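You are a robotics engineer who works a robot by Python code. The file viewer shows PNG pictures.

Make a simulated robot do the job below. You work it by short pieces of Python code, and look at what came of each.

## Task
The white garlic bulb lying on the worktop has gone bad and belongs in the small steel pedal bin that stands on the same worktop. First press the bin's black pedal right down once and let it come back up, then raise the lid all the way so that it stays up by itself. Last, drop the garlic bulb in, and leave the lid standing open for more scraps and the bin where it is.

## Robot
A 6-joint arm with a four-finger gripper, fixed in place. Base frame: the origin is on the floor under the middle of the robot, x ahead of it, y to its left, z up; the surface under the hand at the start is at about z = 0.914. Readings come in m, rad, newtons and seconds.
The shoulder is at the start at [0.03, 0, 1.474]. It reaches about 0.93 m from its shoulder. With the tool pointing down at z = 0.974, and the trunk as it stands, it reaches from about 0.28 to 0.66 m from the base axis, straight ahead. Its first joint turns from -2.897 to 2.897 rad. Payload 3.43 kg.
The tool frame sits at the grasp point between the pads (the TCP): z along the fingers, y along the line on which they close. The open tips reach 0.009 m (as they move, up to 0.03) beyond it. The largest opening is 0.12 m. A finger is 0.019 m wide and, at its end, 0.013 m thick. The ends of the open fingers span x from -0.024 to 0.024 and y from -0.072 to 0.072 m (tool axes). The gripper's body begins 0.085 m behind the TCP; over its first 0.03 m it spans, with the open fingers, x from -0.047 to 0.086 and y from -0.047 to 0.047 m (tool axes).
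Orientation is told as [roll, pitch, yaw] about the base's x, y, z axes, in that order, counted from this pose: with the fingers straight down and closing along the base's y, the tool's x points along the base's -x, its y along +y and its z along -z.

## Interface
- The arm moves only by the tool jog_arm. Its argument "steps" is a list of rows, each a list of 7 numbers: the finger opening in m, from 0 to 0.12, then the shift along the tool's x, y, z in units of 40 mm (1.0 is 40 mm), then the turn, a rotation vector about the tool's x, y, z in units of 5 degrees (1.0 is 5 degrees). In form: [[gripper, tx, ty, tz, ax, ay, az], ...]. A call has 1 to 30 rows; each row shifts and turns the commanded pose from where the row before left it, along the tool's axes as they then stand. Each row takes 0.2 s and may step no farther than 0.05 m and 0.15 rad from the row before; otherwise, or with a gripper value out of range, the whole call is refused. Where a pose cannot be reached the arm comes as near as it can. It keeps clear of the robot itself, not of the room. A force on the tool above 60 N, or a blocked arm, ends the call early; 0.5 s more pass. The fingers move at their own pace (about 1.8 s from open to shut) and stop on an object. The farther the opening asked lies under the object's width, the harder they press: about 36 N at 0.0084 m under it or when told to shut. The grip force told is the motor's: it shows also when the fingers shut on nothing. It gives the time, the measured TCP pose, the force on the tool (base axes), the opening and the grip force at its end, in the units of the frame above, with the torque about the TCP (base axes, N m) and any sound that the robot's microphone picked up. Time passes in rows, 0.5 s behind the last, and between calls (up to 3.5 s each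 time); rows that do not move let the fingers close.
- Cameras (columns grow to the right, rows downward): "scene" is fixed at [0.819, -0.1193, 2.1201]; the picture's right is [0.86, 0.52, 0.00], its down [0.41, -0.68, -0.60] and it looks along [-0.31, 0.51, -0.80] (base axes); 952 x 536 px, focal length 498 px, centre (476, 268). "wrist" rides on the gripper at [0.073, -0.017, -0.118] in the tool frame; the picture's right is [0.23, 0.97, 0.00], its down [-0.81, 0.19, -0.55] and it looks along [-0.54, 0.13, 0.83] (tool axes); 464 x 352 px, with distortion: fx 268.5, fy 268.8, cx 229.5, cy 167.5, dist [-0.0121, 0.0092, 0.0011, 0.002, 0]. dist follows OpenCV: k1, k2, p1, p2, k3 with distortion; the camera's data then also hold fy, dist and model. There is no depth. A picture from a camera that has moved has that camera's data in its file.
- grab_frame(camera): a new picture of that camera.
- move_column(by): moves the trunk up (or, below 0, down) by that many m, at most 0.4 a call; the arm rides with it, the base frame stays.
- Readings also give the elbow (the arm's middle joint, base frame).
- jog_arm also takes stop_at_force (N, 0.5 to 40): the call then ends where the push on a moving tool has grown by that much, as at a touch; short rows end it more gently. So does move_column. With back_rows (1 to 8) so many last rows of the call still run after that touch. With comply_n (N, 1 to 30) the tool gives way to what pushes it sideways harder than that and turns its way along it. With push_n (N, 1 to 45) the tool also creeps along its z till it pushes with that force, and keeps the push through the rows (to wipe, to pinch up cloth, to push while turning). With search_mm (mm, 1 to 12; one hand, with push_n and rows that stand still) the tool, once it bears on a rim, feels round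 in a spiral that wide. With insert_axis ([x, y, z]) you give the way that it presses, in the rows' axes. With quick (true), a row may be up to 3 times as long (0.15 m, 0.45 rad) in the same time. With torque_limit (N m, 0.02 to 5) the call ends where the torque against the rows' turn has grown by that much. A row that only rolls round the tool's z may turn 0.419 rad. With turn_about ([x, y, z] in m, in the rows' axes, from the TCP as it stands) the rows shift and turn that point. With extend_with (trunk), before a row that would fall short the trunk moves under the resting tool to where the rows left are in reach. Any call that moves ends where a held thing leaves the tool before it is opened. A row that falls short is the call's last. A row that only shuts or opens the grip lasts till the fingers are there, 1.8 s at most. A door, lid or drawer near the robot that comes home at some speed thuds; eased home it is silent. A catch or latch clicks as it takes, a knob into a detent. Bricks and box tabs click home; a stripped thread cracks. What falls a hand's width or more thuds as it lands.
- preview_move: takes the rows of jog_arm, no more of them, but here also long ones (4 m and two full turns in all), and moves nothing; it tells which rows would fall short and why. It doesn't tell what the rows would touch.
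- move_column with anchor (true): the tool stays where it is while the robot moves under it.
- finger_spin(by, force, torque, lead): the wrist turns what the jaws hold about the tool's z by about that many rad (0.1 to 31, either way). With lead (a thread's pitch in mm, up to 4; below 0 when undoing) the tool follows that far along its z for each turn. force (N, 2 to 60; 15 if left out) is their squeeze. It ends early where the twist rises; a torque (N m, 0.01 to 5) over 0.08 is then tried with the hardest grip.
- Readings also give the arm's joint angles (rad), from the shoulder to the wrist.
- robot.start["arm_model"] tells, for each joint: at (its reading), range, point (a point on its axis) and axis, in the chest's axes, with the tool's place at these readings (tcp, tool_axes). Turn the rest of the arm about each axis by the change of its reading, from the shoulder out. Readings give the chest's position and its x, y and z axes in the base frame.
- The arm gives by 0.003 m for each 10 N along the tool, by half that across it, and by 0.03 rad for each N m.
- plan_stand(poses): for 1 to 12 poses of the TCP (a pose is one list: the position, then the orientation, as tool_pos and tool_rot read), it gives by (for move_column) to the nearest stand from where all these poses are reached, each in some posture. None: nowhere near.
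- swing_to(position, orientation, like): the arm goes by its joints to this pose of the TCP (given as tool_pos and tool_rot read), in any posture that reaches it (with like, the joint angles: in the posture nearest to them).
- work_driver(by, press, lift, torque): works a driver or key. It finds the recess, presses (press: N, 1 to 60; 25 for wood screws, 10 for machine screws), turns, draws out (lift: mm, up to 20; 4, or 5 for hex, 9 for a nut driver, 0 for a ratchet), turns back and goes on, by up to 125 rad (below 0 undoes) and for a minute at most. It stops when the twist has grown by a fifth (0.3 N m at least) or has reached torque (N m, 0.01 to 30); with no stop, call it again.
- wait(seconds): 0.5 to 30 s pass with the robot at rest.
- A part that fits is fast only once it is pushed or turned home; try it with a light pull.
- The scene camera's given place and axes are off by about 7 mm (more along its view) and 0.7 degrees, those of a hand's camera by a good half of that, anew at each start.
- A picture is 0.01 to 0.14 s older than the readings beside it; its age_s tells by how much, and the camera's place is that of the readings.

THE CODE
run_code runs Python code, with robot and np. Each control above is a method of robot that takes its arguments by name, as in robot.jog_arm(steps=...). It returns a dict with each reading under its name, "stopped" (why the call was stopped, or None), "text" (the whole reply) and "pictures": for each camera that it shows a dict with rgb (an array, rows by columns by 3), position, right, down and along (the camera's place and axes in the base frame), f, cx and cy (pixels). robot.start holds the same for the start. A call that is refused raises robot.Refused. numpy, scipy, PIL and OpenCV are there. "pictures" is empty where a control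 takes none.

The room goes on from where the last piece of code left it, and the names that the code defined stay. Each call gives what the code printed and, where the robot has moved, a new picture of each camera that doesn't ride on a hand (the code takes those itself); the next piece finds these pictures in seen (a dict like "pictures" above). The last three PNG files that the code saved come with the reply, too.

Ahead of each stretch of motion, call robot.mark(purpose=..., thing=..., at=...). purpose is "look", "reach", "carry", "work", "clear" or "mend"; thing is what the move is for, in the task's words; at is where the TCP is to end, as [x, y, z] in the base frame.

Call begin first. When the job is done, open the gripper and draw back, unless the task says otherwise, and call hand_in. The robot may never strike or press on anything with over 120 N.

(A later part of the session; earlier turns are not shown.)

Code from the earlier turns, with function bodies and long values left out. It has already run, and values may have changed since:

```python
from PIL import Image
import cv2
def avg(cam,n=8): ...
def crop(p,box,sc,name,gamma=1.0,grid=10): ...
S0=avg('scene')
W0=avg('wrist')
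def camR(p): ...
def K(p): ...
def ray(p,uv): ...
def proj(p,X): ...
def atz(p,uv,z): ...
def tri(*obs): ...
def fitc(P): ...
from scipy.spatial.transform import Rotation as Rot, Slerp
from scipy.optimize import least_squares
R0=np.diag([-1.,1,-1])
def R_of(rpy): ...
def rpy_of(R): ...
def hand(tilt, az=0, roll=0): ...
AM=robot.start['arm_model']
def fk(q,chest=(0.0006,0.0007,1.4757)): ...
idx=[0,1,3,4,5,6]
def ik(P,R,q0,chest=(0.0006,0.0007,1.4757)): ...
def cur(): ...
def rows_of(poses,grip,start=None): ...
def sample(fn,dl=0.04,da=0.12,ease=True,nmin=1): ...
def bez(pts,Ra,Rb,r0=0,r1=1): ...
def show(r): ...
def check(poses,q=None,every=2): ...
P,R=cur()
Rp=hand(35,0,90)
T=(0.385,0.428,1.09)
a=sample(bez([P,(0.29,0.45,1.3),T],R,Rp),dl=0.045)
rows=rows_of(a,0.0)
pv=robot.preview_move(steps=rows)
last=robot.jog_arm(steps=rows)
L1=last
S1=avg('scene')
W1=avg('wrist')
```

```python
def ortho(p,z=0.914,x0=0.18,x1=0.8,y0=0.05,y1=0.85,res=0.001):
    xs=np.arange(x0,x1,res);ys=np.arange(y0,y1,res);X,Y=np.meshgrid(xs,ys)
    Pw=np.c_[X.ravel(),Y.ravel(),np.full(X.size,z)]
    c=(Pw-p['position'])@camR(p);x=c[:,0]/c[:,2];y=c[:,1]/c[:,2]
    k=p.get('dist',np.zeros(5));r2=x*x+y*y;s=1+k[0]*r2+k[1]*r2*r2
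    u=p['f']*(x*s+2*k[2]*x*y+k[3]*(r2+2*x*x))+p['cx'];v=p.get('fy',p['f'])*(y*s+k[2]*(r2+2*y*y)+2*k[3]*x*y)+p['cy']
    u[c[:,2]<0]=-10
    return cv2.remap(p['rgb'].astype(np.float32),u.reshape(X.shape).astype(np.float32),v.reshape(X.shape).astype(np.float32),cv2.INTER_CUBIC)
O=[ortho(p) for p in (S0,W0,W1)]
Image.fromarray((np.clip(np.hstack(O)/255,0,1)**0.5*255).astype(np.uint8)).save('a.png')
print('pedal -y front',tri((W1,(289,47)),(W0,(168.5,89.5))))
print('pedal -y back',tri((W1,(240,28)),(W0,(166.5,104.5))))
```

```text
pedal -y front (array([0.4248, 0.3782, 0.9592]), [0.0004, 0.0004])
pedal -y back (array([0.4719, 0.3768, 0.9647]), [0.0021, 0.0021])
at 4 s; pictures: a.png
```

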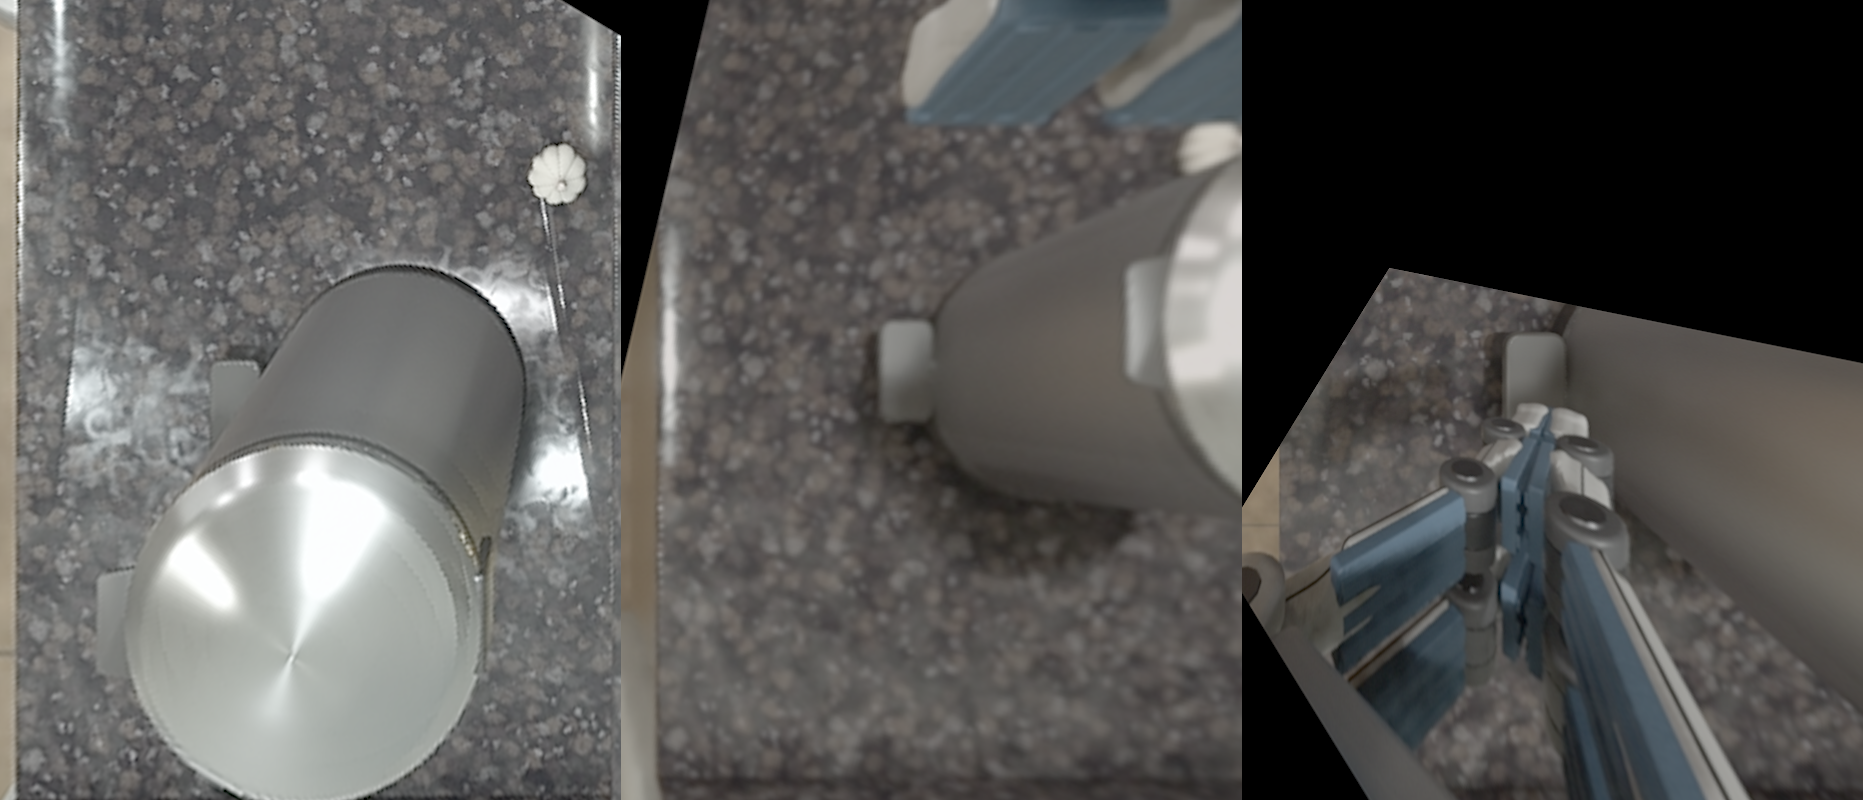

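```python
def bp(o):
    g=np.log(o.mean(2).clip(5,255));return (cv2.GaussianBlur(g,(0,0),2.5)-cv2.GaussianBlur(g,(0,0),10)).astype(np.float32)
def matches(pa,pb,h=28,sr=35,thr=0.72,step=30):
    A,B=bp(ortho(pa)),bp(ortho(pb));out=[]
    for y in range(h,A.shape[0]-h,step):
        for x in range(h,A.shape[1]-h,step):
            t=A[y-h:y+h+1,x-h:x+h+1]
            if t.std()<0.02 or t.std()>0.2: continue
            ya,xa=max(0,y-h-sr),max(0,x-h-sr)
            r=cv2.matchTemplate(B[ya:y+h+sr+1,xa:x+h+sr+1],t,cv2.TM_CCOEFF_NORMED)
            _,m,_,l=cv2.minMaxLoc(r);r2=r.copy();cv2.circle(r2,l,7,-1,-1)
            if m>thr and r2.max()<m-0.2:
                Xa=np.array([0.18+x*.001,0.05+y*.001,.914]);Xb=np.array([0.18+(xa+l[0]+h)*.001,0.05+(ya+l[1]+h)*.001,.914])
                out.append((proj(pa,Xa)[0],proj(pb,Xb)[0],Xa,Xb-Xa,m))
    return out
cams={'S':S0,'W0':W0,'W1':W1}
M={}
for a_,b_ in [('S','W0'),('W1','W0'),('W1','S')]:
    M[a_,b_]=matches(cams[a_],cams[b_],step=30 if a_=='S' else 15)
    d=np.array([m[3] for m in M[a_,b_]]);print(a_,b_,len(d),d.mean(0) if len(d) else 0,d.std(0) if len(d) else 0)
def adj(p,x):
    R=camR(p);q=dict(p);q['position']=p['position']+R@x[:3];R=R@Rot.from_rotvec(x[3:6]).as_matrix()
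    q['right'],q['down'],q['along']=R.T;return q
PT={'lid':[('S',(519,273.2)),('W0',(152.2,216.8))],
'tab-':[('S',(450,265.5)),('W0',(145.2,151.5))],'tab+':[('S',(465.5,243.5)),('W0',(177,157.5))],
'pedF':[('S',(442.5,335.5)),('W0',(168.5,89.5)),('W1',(289,47))],
'gtip':[('S',(526,460)),('W0',(111,171))],
'h-':[('S',(564.5,321)),('W0',(138.5,240))],'h+':[('S',(579.5,296)),('W0',(164.5,244))],
'b2':[('S',(831.5,421.5)),('W0',(183,302))],'b3':[('S',(813,526)),('W0',(129,296))]}
P0,Rr0=np.array(robot.start['tool_pos']),R_of(robot.start['tool_rot'])
P1,Rr1=np.array(L1['tool_pos']),R_of(L1['tool_rot'])
KN=[(P0+Rr0@np.array((0.024,0.06,0.009)),(376,27.5),1.5),(P0+Rr0@np.array((-0.024,0.06,0.009)),(396.5,34.5),1.5)]
def cam_all(x): return {k:adj(p,x[:6] if k=='S' else x[6:12]) for k,p in cams.items()}
def res(x):
    C=cam_all(x);r=list(x[:3]/[.005,.005,.01])+list(x[3:6]/.009)+list(x[6:9]/.003)+list(x[9:12]/.005)+[x[12]/.002]
    for (a_,b_),ms in M.items():
        for m in ms:
            r+=list((atz(C[a_],m[0],.914+x[12])-atz(C[b_],m[1],.914+x[12]))[:2]/.001/np.sqrt(max(1,len(ms)/10)))
    for k,ob in PT.items():
        A=np.zeros((3,3));b=np.zeros(3);rs=[]
        for c,uv in ob:
            o,v=ray(C[c],uv);Mm=np.eye(3)-np.outer(v,v);A+=Mm;b+=Mm@o;rs.append((Mm,o))
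        X=np.linalg.solve(A,b)
        for Mm,o in rs:r+=list(Mm@(X-o)/.0015)
    for X,uv,sg in KN:r+=list((proj(C['S'],X)[0]-uv)/sg)
    return np.array(r)
sol=least_squares(res,np.zeros(13),loss='soft_l1',x_scale=0.005);xc=sol.x;print(xc,sol.cost)
C=cam_all(xc)
for k,ob in PT.items():print(k,tri(*[(C[c],uv) for c,uv in ob]))
for X,uv,sg in KN:print(proj(C['S'],X),uv)
print('tip',Rr1.T@(tri((C['S'],(435.5,302.5)),(C['W1'],(235,99)))[0]-P1))
def intool(uv,xt=0.024,c='W1',P=P1,R=Rr1):
    o,v=ray(C[c],uv);o=R.T@(o-P);v=R.T@v;return o+v*(xt-o[0])/v[0]
for uv in [(235,99),(211,96),(258,106),(209,116),(262,127),(278,135),(200,157),(278,172),(297,182),(50,313),(420,345)]:print(uv,intool(uv))
print('base',fitc([atz(C['S'],uv,0.914) for uv in [(463,374),(470,387),(480,396),(490,401.5),(500,404.3),(510,405.2),(520,404),(530,401),(540,395.5),(550,384)]]))
for uv in [(168.5,89.5),(199.5,96.5),(166.5,104.5),(197,111)]:print(atz(C['W0'],uv,0.96))
```

```text
S W0 125 [ 0.0202 -0.0156  0.    ] [0.0016 0.0021 0.    ]
W1 W0 174 [-0.0042 -0.0061  0.    ] [0.004  0.0029 0.    ]
W1 S 50 [-0.0246  0.0102  0.    ] [0.0026 0.003  0.    ]
[ 0.0035  0.0028  0.0066 -0.0106  0.0049 -0.0029  0.0007 -0.0001  0.0053 -0.0019  0.0007  0.0033  0.0036] 15.111557396699226
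lid (array([0.5988, 0.4275, 1.3069]), [0.0004, 0.0004])
tab- (array([0.4548, 0.3945, 1.27  ]), [0.0005, 0.0005])
tab+ (array([0.4526, 0.4602, 1.2729]), [0.0004, 0.0004])
pedF (array([0.4261, 0.3815, 0.9575]), [0.0008, 0.0007, 0.0012])
gtip (array([0.7605, 0.2142, 0.9641]), [0.0004, 0.0004])
h- (array([0.7197, 0.3937, 1.2766]), [0.0002, 0.0002])
h+ (array([0.7206, 0.461 , 1.2767]), [0.0006, 0.0006])
b2 (array([1.2651, 0.5592, 1.1162]), [0.0004, 0.0004])
b3 (array([1.2643, 0.3351, 1.1195]), [0.0007, 0.0007])
[[376.4487  27.1802]] (376, 27.5)
[[397.17    34.2987]] (396.5, 34.5)
tip [ 0.0247 -0.0009  0.023 ]
(235, 99) [ 0.024  -0.0002  0.0274]
(211, 96) [ 0.024  -0.0132  0.0237]
(258, 106) [0.024  0.0125 0.0246]
(209, 116) [ 0.024  -0.0126 -0.0024]
(262, 127) [ 0.024   0.0118 -0.0019]
(278, 135) [ 0.024   0.0187 -0.0069]
(200, 157) [ 0.024  -0.0135 -0.0373]
(278, 172) [ 0.024   0.0137 -0.0372]
(297, 182) [ 0.024   0.0198 -0.0411]
(50, 313) [ 0.024  -0.0327 -0.0911]
(420, 345) [ 0.024   0.0342 -0.0893]
base (array([0.5972, 0.4318]), np.float64(0.12566366615311297), np.float64(0.0006867349541666706))
[0.4259 0.3818 0.96  ]
[0.4263 0.4747 0.96  ]
[0.4735 0.3808 0.96  ]
[0.4733 0.475  0.96  ]
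at 4 s; pictures: none, as the robot has not moved
```

```python
P,R=cur()
robot.mark(purpose='reach',thing="the bin's black pedal",at=[0.435,0.428,0.995])
a=sample(bez([P,(0.432,0.428,1.03),(0.435,0.428,0.995)],R,Rp),dl=0.03)
last=robot.jog_arm(steps=rows_of(a,0.0));show(last)
P,R=cur()
if last['stopped'] is None and np.linalg.norm(P-[0.435,0.428,0.995])<0.005:
    robot.mark(purpose='work',thing="the bin's black pedal",at=[0.435,0.428,0.955])
    a=sample(bez([P,(0.435,0.428,0.945)],R,Rp),dl=0.002,ease=False)
    last=robot.jog_arm(steps=rows_of(a,0.0),stop_at_force=22);show(last)
S2=avg('scene',4);W2=avg('wrist',4)
crop(W2,(0,0,464,352),2,'w.png',0.6,20)
crop(S2,(360,100,660,420),3,'a.png',0.7,20)
```

```text
clock: 5.5
tool_pos: [0.4342, 0.43, 0.9944]
tool_rot: [-0.615, -0.005, 1.573]
ft_force: [0.2, 0.0, 0.2]
wrist_torque: [0.0, -0.02, 0.03]
gripper_width: 0.0
grip_force: 30.3
joint angles: [-1.023, 1.417, 0.0, 1.372, -1.581, 0.51, 0.939]
elbow: [0.2152, 0.3038, 1.4904]
joints allow a turn about the tool's z of: [2.094, -3.84]
trunk travel left (down, up): [-0.386, 0.054]
chest position: [0.0006, 0.0008, 1.4757]
chest axes: [[1.0, 0.0, 0.0], [0.0, 1.0, -0.0001], [0.0, 0.0001, 1.0]]
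clock: 10.7
tool_pos: [0.4358, 0.4291, 0.956]
tool_rot: [-0.617, -0.006, 1.573]
ft_force: [0.1, 1.1, 16.8]
wrist_torque: [-0.02, -0.18, 0.0]
gripper_width: 0.0
grip_force: 29.9
joint angles: [-1.021, 1.536, 0.0, 1.251, -1.583, 0.513, 0.935]
elbow: [0.2146, 0.3006, 1.4481]
joints allow a turn about the tool's z of: [2.094, -3.84]
trunk travel left (down, up): [-0.386, 0.054]
chest position: [-0.0007, 0.0003, 1.4739]
chest axes: [[1.0, 0.0, 0.0007], [0.0, 1.0, 0.0007], [-0.0007, -0.0007, 1.0]]
heard: click
at 11 s; pictures: scene, w.png, a.png
```

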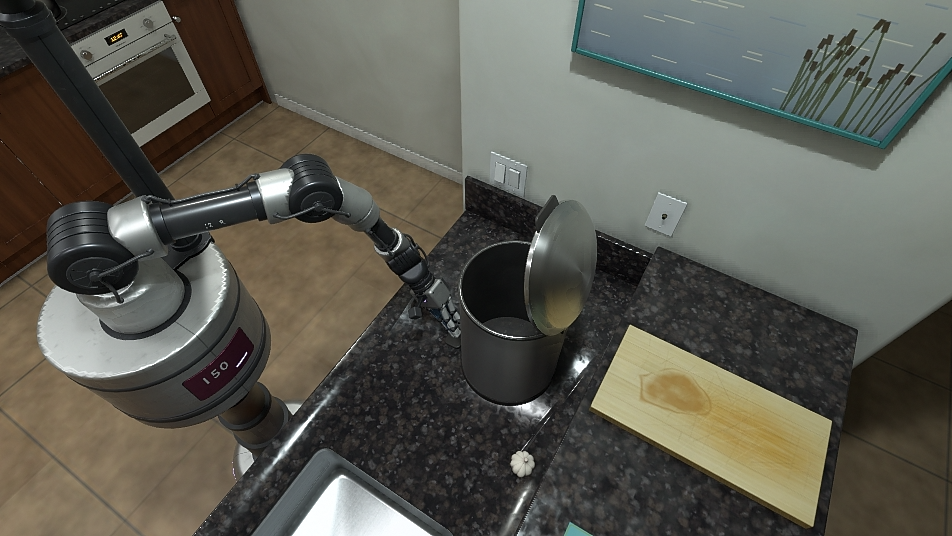

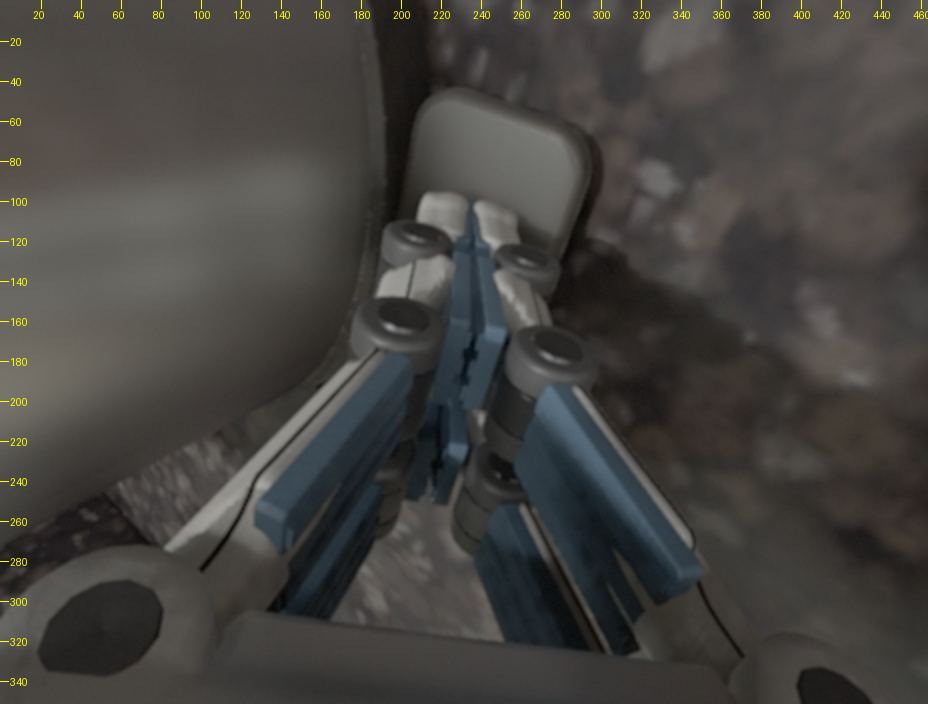

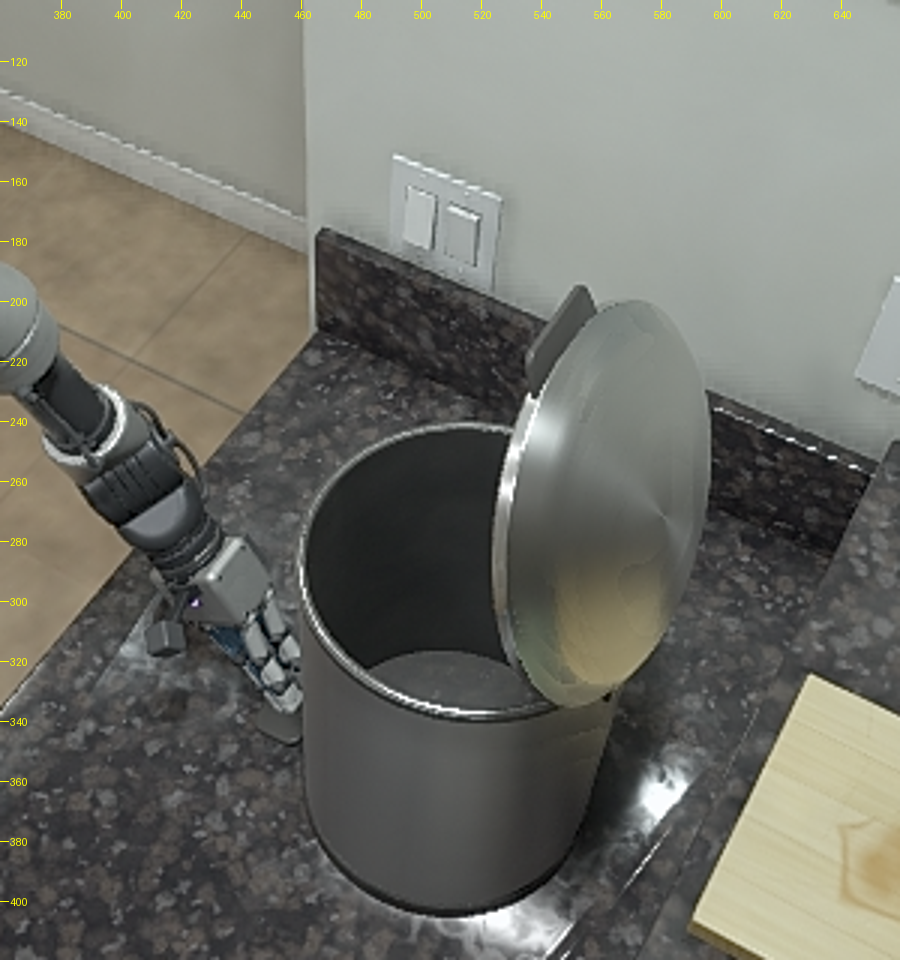

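```python
P,R=cur()
a=[(P+[0,0,-0.0015],R),(P+[0,0,-0.003],R)]
last=robot.jog_arm(steps=rows_of(a,0.0),stop_at_force=10);show(last)
S3=avg('scene',4);W3=avg('wrist',4)
def shift(A,B,box):
    a=A['rgb'].mean(2)[box[1]:box[3],box[0]:box[2]].astype(np.float32);b=B['rgb'].mean(2)[box[1]:box[3],box[0]:box[2]].astype(np.float32)
    return cv2.findTransformECC(a,b,np.eye(2,3,dtype=np.float32),cv2.MOTION_TRANSLATION)[1][:,2]
print('lid shift',shift(S2,S3,(535,190,590,215)),'bin shift',shift(S0,S3,(470,385,550,410)))
Sx=adj(S3,xc[:6])
def aty(p,uv,y):
    o,v=ray(p,uv); return o+v*(y-o[1])/v[1]
print(aty(Sx,(535.5,218),0.3945),aty(Sx,(553,193.5),0.461),aty(Sx,(581,271.5),0.428))
crop(S3,(500,180,620,345),6,'a.png',0.7,10)
```

```text
clock: 11.4
tool_pos: [0.4357, 0.4291, 0.9555]
tool_rot: [-0.621, -0.004, 1.574]
ft_force: [0.5, -2.5, 24.1]
wrist_torque: [-0.06, -0.18, 0.04]
gripper_width: 0.0
grip_force: 30.2
joint angles: [-1.023, 1.539, 0.0, 1.246, -1.585, 0.517, 0.937]
elbow: [0.2163, 0.3042, 1.4498]
joints allow a turn about the tool's z of: [2.094, -3.84]
trunk travel left (down, up): [-0.386, 0.054]
chest position: [-0.0008, -0.0014, 1.4746]
chest axes: [[1.0, 0.0, 0.0011], [0.0, 1.0, 0.0012], [-0.0011, -0.0012, 1.0]]
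lid shift [0.014  0.0052] bin shift [-0.0869  0.0007]
[0.6286 0.3945 1.5191] [0.6278 0.461  1.5165] [0.7162 0.428  1.3966]
at 11 s; pictures: scene, a.png
```

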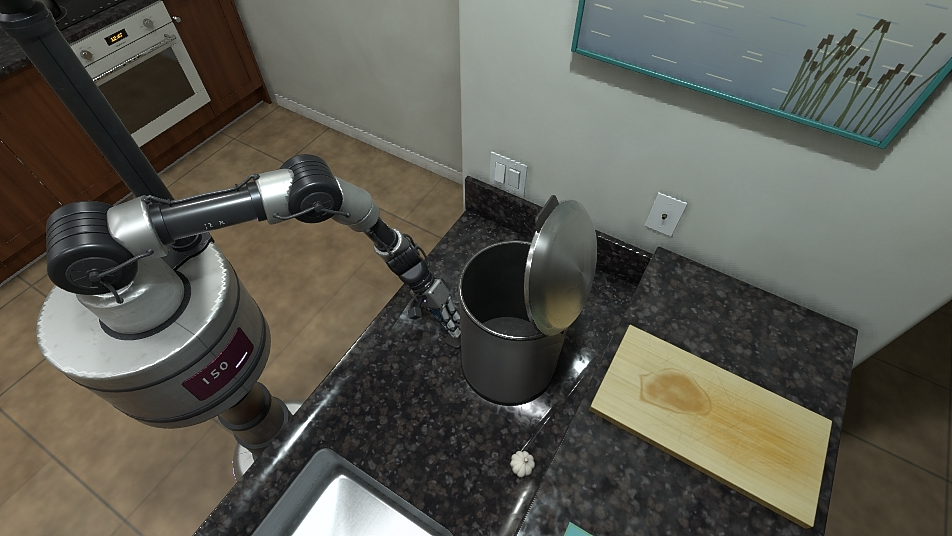

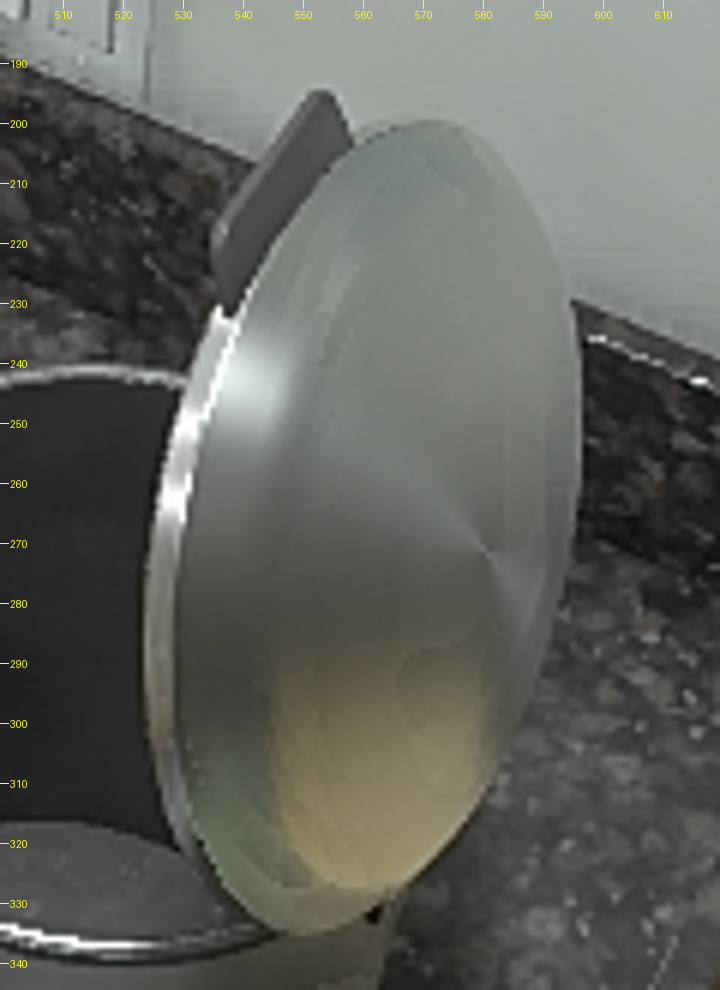

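```python
Pc=np.array([0.435,0.428,0.942]);Rl=hand(90,0,90)
a=sample(bez([Pc,(0.434,0.428,0.996)],Rp,Rp),dl=0.003,ease=False)
robot.mark(purpose='clear',thing="the bin's black pedal",at=[0.434,0.428,0.996])
last=robot.jog_arm(steps=rows_of(a,0.0,(Pc,Rp)));show(last)
P,R=cur();T=(0.425,0.428,1.215)
a=sample(bez([P,(0.42,0.428,1.06),(0.42,0.428,1.15),T],R,Rl),dl=0.04,da=0.11)
rows=rows_of(a,0.0);pv=robot.preview_move(steps=rows);print(pv['text'])
if 'every row' in pv['text']:
    robot.mark(purpose='reach',thing="the bin's lid",at=list(T))
    last=robot.jog_arm(steps=rows);show(last)
L4=last
S4=avg('scene',6);W4=avg('wrist',6)
crop(W4,(0,0,464,352),3,'w.png',0.6,20)
crop(S4,(380,200,600,420),5,'a.png',0.7,10)
```

```text
clock: 15.6
tool_pos: [0.434, 0.4286, 0.9984]
tool_rot: [-0.606, -0.004, 1.575]
ft_force: [0.0, -0.3, -0.7]
wrist_torque: [0.01, -0.02, 0.01]
gripper_width: 0.0
grip_force: 30.5
joint angles: [-1.019, 1.403, 0.0, 1.391, -1.581, 0.506, 0.935]
elbow: [0.2156, 0.3019, 1.4972]
joints allow a turn about the tool's z of: [2.094, -3.84]
trunk travel left (down, up): [-0.386, 0.054]
chest position: [-0.0001, 0.0009, 1.4739]
chest axes: [[1.0, 0.0, 0.0], [0.0, 1.0, 0.0], [0.0, 0.0, 1.0]]
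heard: thud
every row is in reach
clock: 18.3
tool_pos: [0.4235, 0.4295, 1.2165]
tool_rot: [-1.569, -0.002, 1.567]
ft_force: [-0.1, 0.3, -0.4]
wrist_torque: [-0.02, 0.03, 0.0]
gripper_width: 0.0
grip_force: 30.3
joint angles: [-1.241, 1.312, 0.0, 1.627, -1.89, 1.504, 1.381]
elbow: [0.1461, 0.3337, 1.5294]
joints allow a turn about the tool's z of: [1.571, -4.363]
trunk travel left (down, up): [-0.386, 0.054]
chest position: [-0.0002, 0.001, 1.4739]
chest axes: [[1.0, 0.0, 0.0001], [0.0, 1.0, 0.0], [-0.0001, 0.0, 1.0]]
at 18 s; pictures: scene, w.png, a.png
```

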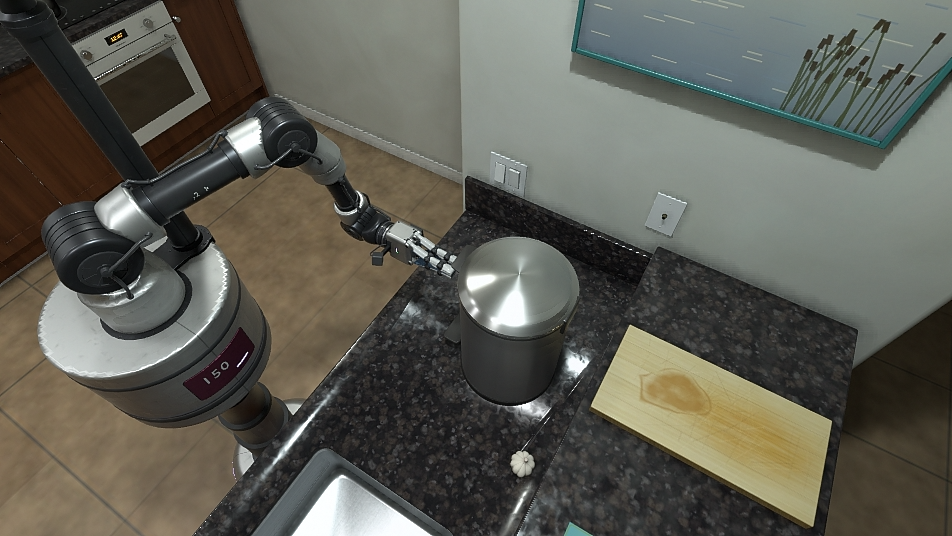

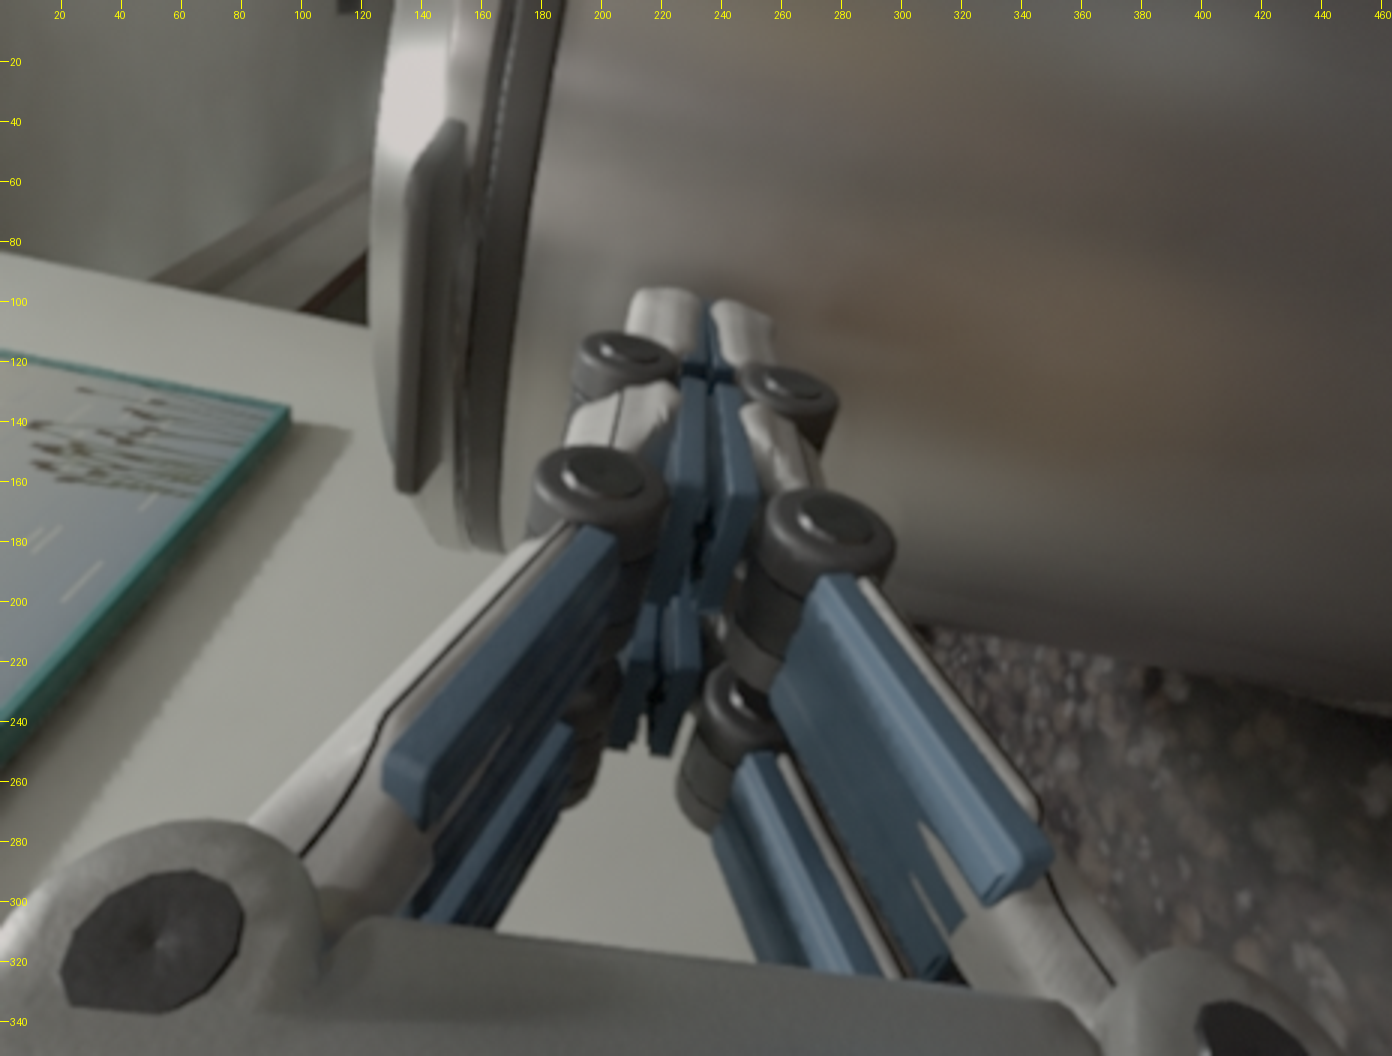

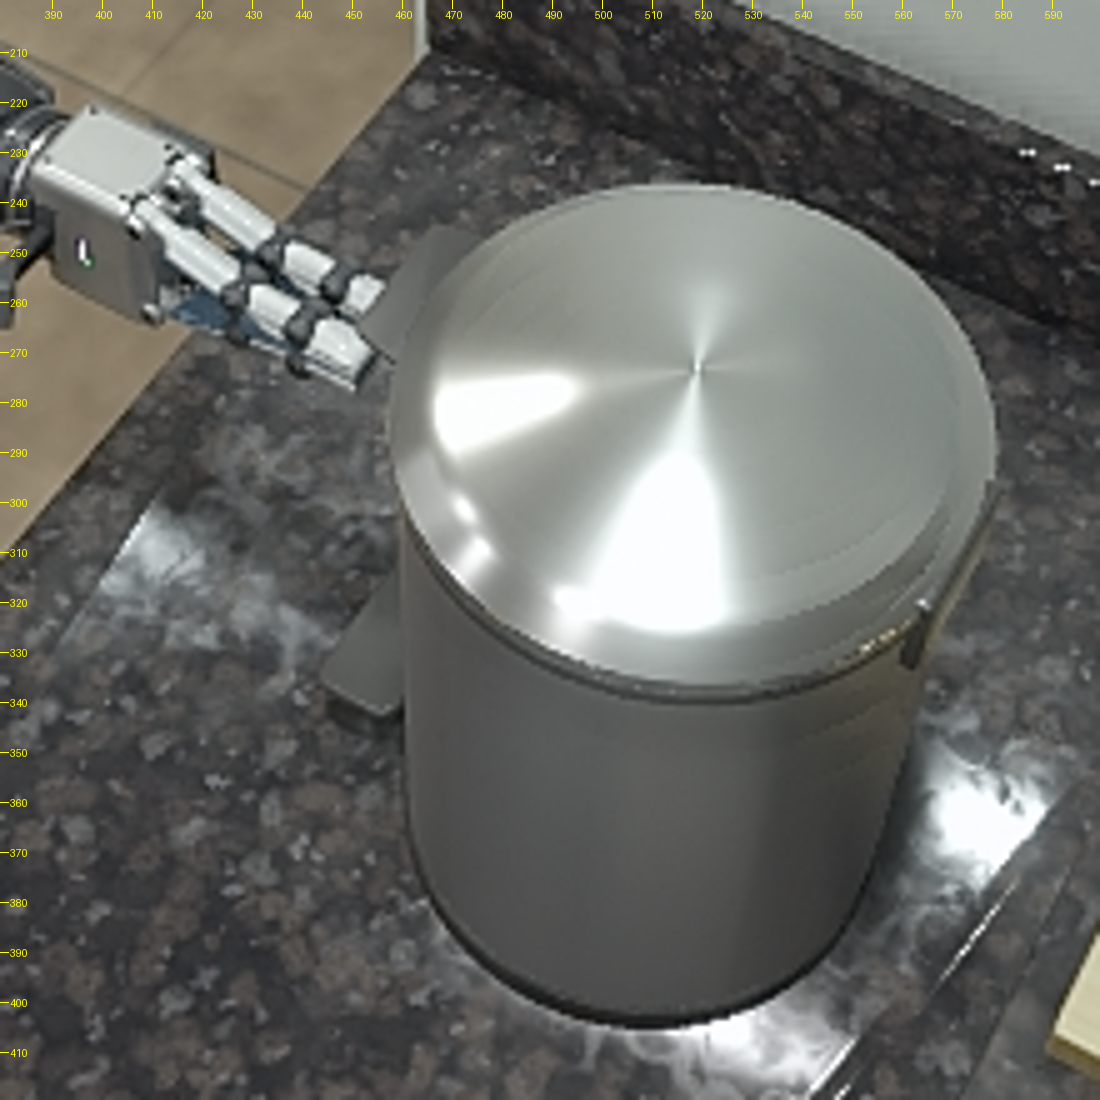

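```python
C4=adj(W4,xc[6:12])
print('tab- ',tri((C4,(138,57)),(C['S'],(450,265.5)),(C['W0'],(145.2,151.5))))
print('tab+ ',tri((C4,(131.5,164)),(C['S'],(465.5,243.5)),(C['W0'],(177,157.5))))
print('under',aty(C4,(145,58),0.3945),aty(C4,(137,165),0.461),aty(C4,(155,40),0.3945))
def ring(cx,cy,r,z): t=np.radians(np.arange(90,270,2.));return np.c_[cx+r*np.cos(t),cy+r*np.sin(t),np.full(len(t),z)]
im=cv2.resize(((W4['rgb']/255)**.6*255).astype(np.uint8)[:220,80:300],None,fx=5,fy=5,interpolation=cv2.INTER_CUBIC)
for r_,z,col in [(0.1255,1.265,(255,0,0)),(0.1255,1.255,(0,255,0))]:
    for u,v in proj(C4,ring(0.598,0.428,r_,z)):cv2.circle(im,(int((u-80+.5)*5),int((v+.5)*5)),2,col,-1)
Image.fromarray(im).save('w.png')
print('lid rim',fitc([atz(C['S'],uv,1.27) for uv in [(457,285),(470,252),(490,240),(515,236),(540,240),(560,251),(575,272),(578.5,288),(550,330),(520,337),(490,331.5),(470,316)]]),
     fitc([atz(C['W0'],uv,1.27) for uv in [(100.5,197),(105,181),(120,167.5),(150,161.8),(180,168.5),(200,184),(209,206)]]))
print('bin shift',shift(S0,S4,(470,385,550,410)),shift(S0,S4,(480,230,585,300)),'pedal',shift(S0,S4,(440,325,460,346)))
```

```text
tab-  (array([0.4548, 0.3946, 1.2696]), [0.0003, 0.0005, 0.0006])
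tab+  (array([0.4531, 0.4603, 1.2712]), [0.0013, 0.0015, 0.0006])
under [0.455  0.3945 1.2659] [0.4552 0.461  1.2671] [0.5042 0.3945 1.2721]
lid rim (array([0.5971, 0.4299]), np.float64(0.12574768144446347), np.float64(0.0023909539268581192)) (array([0.601 , 0.4276]), np.float64(0.12656516208905874), np.float64(0.001174583233541665))
bin shift [ 0.0113 -0.0036] [0.3526 0.3322] pedal [ 0.0335 -0.0077]
at 18 s; pictures: w.png
```

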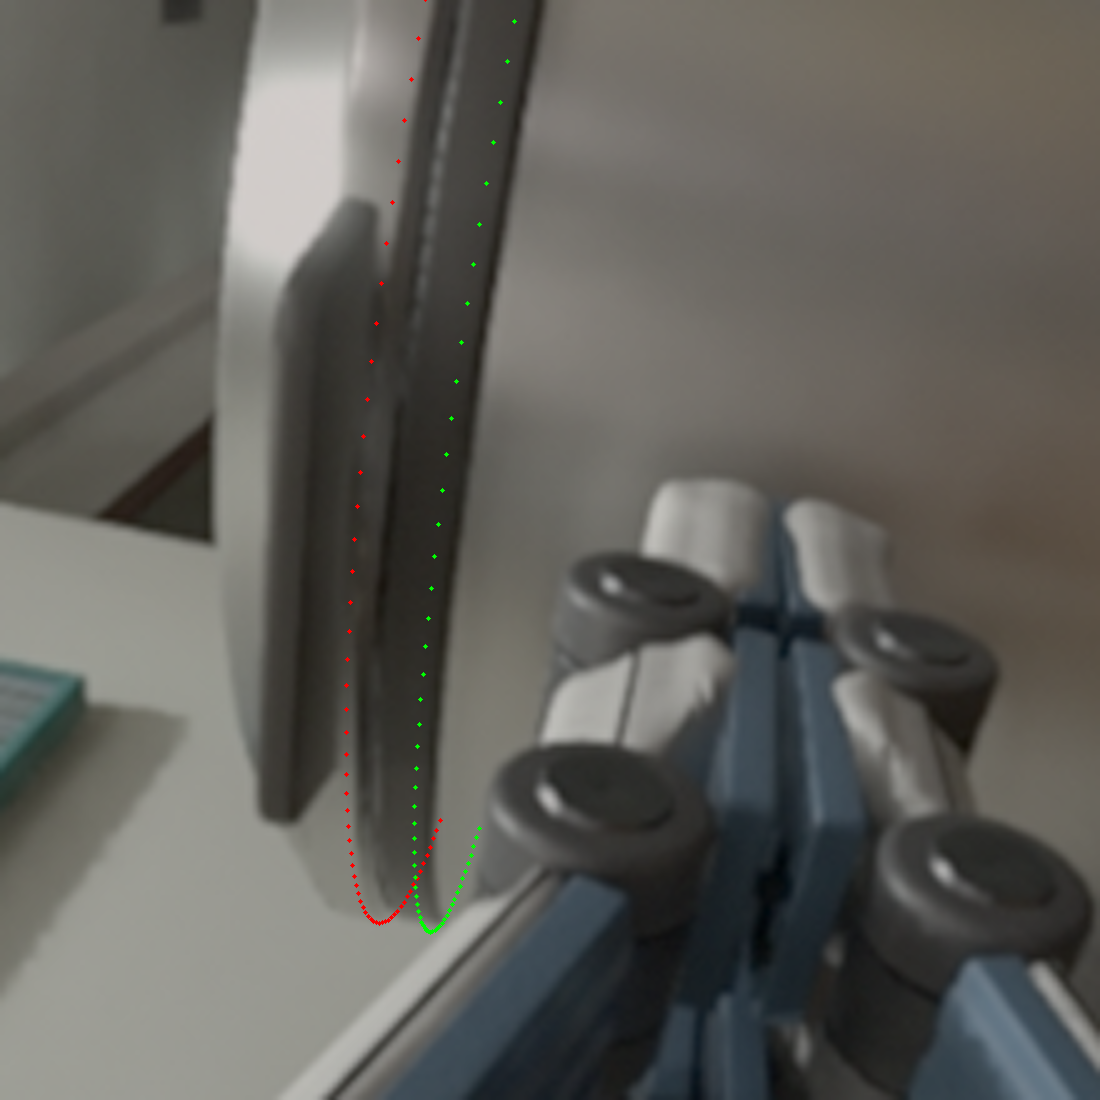

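```python
H=np.array([0.7248,0.428,1.265])
def arc(th):
    r=0.260-0.003*np.clip((th-8)/20,0,1);t=np.radians(th)
    return H+r*np.array([-np.cos(t),0,np.sin(t)])-[0.025,0,0.013]
P,R=cur()
a=sample(bez([P,(0.44,0.428,1.228),(0.44,0.428,1.247)],R,Rl),dl=0.02)
robot.mark(purpose='reach',thing="the bin's lid",at=[0.44,0.428,1.247])
last=robot.jog_arm(steps=rows_of(a,0.0));show(last)
P,R=cur()
ths=np.r_[0,1.5,4,7,np.arange(11,76,4.),78,81,83,85,86.5,88]
a=[(arc(t),Rl) for t in ths];rows=rows_of(a,0.0)
pv=robot.preview_move(steps=rows);print(len(rows),pv['text'])
if np.linalg.norm(last['ft_force'])<2.5 and abs(P[0]-0.44)<0.003 and 'every row' in pv['text']:
    robot.mark(purpose='work',thing="the bin's lid",at=list(map(float,arc(88))))
    last=robot.jog_arm(steps=rows);show(last)
S5=avg('scene',4);W5=avg('wrist',4)
crop(W5,(0,0,464,352),2,'w.png',0.6,20)
crop(S5,(440,150,700,420),4,'a.png',0.7,10)
```

```text
clock: 19.5
tool_pos: [0.4425, 0.4272, 1.2458]
tool_rot: [-1.576, 0.007, 1.577]
ft_force: [0.5, -0.4, 0.4]
wrist_torque: [0.0, -0.02, 0.0]
gripper_width: 0.0
grip_force: 30.5
joint angles: [-1.204, 1.239, 0.0, 1.674, -1.934, 1.492, 1.351]
elbow: [0.1537, 0.3229, 1.5544]
joints allow a turn about the tool's z of: [1.571, -4.363]
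trunk travel left (down, up): [-0.386, 0.054]
chest position: [-0.0001, 0.001, 1.4739]
chest axes: [[1.0, 0.0, 0.0], [0.0, 1.0, -0.0001], [0.0, 0.0001, 1.0]]
27 every row is in reach
clock: 25.3
tool_pos: [0.6897, 0.427, 1.5077]
tool_rot: [-1.568, 0.0, 1.565]
ft_force: [0.3, -1.1, -0.4]
wrist_torque: [0.0, -0.02, 0.02]
gripper_width: 0.0
grip_force: 29.5
joint angles: [-0.803, 0.916, 0.0, 1.251, -2.063, 0.962, 0.754]
elbow: [0.2383, 0.2169, 1.6599]
joints allow a turn about the tool's z of: [2.269, -3.665]
trunk travel left (down, up): [-0.386, 0.054]
chest position: [0.0002, 0.001, 1.4739]
chest axes: [[1.0, 0.0, -0.0002], [0.0, 1.0, -0.0001], [0.0002, 0.0001, 1.0]]
at 25 s; pictures: scene, w.png, a.png
```

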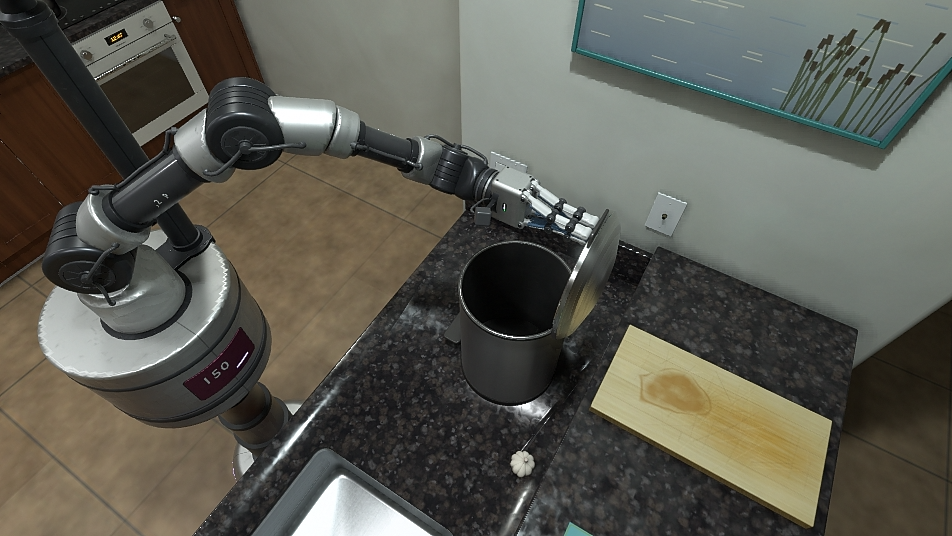

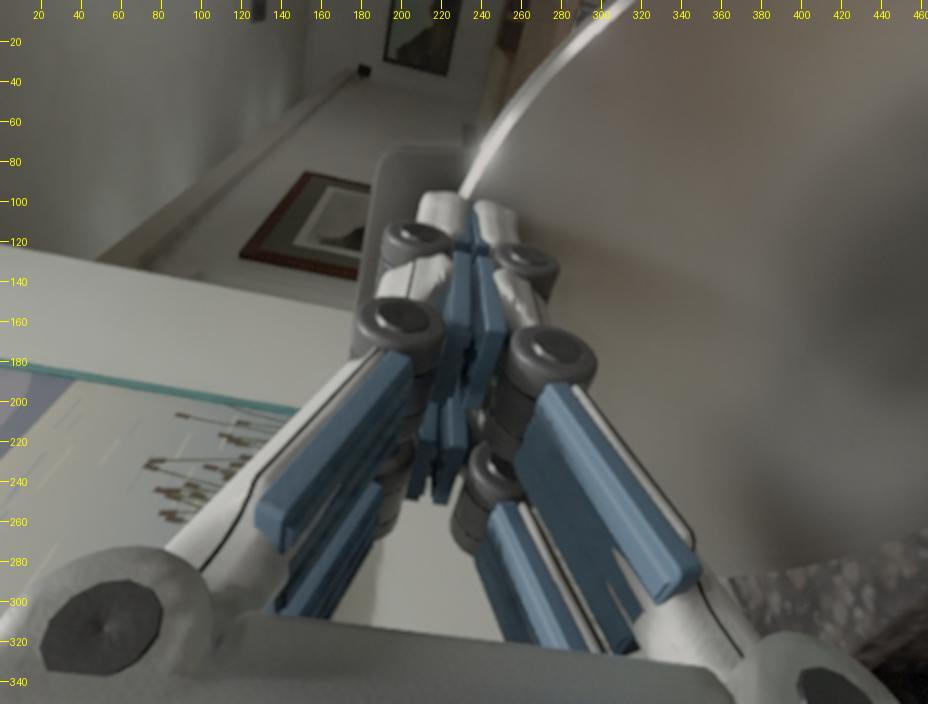

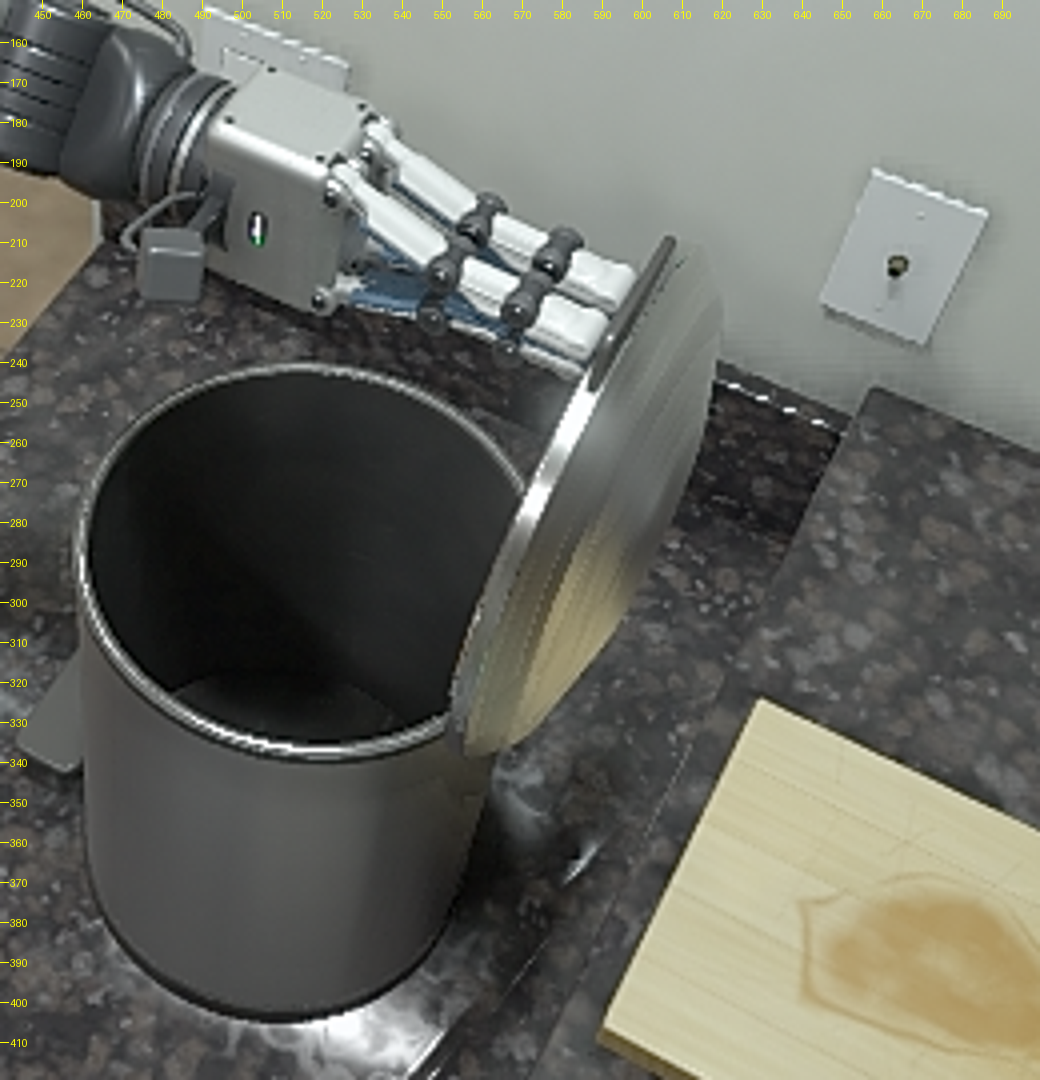

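```python
def lidang(uv,y=0.461):
    X=aty(C['S'],uv,y);d=X-H;return X.round(4),round(np.degrees(np.arctan2(d[2],-d[0]))-1.4,1),round(np.hypot(d[0],d[2]),4)
print(lidang((607,208.5)))
P,R=cur()
a=[(arc(t),Rl) for t in np.arange(88.75,106.1,0.75)];rows=rows_of(a,0.0)
pv=robot.preview_move(steps=rows);print(len(rows),pv['text'])
robot.mark(purpose='work',thing="the bin's lid",at=list(map(float,arc(104))))
last=robot.jog_arm(steps=rows,stop_at_force=2.5);show(last)
S6=avg('scene',4);W6=avg('wrist',4)
print('bin shift',shift(S5,S6,(455,260,500,335)))
crop(W6,(0,0,464,352),2,'w.png',0.6,20)
crop(S6,(440,150,700,420),4,'a.png',0.7,10)
```

```text
(array([0.7207, 0.461 , 1.5317]), np.float64(87.7), np.float64(0.2667))
24 every row is in reach
clock: 27.5
tool_pos: [0.7136, 0.4261, 1.5096]
tool_rot: [-1.569, 0.0, 1.574]
ft_force: [0.1, -0.7, 0.4]
wrist_torque: [-0.01, 0.01, -0.01]
gripper_width: 0.0
grip_force: 29.8
joint angles: [-0.775, 0.958, 0.0, 1.157, -2.061, 0.909, 0.717]
elbow: [0.2528, 0.2191, 1.6456]
joints allow a turn about the tool's z of: [2.269, -3.665]
trunk travel left (down, up): [-0.386, 0.054]
chest position: [-0.0004, 0.0008, 1.4739]
chest axes: [[1.0, 0.0, 0.0002], [0.0, 1.0, 0.0001], [-0.0002, -0.0001, 1.0]]
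stopped in row 8: the force on the tool changed by as much as was asked; the commanded pose now lies on the row's line, as far along as the tool got
bin shift [-0.0503  0.0705]
at 28 s; pictures: scene, w.png, a.png
```

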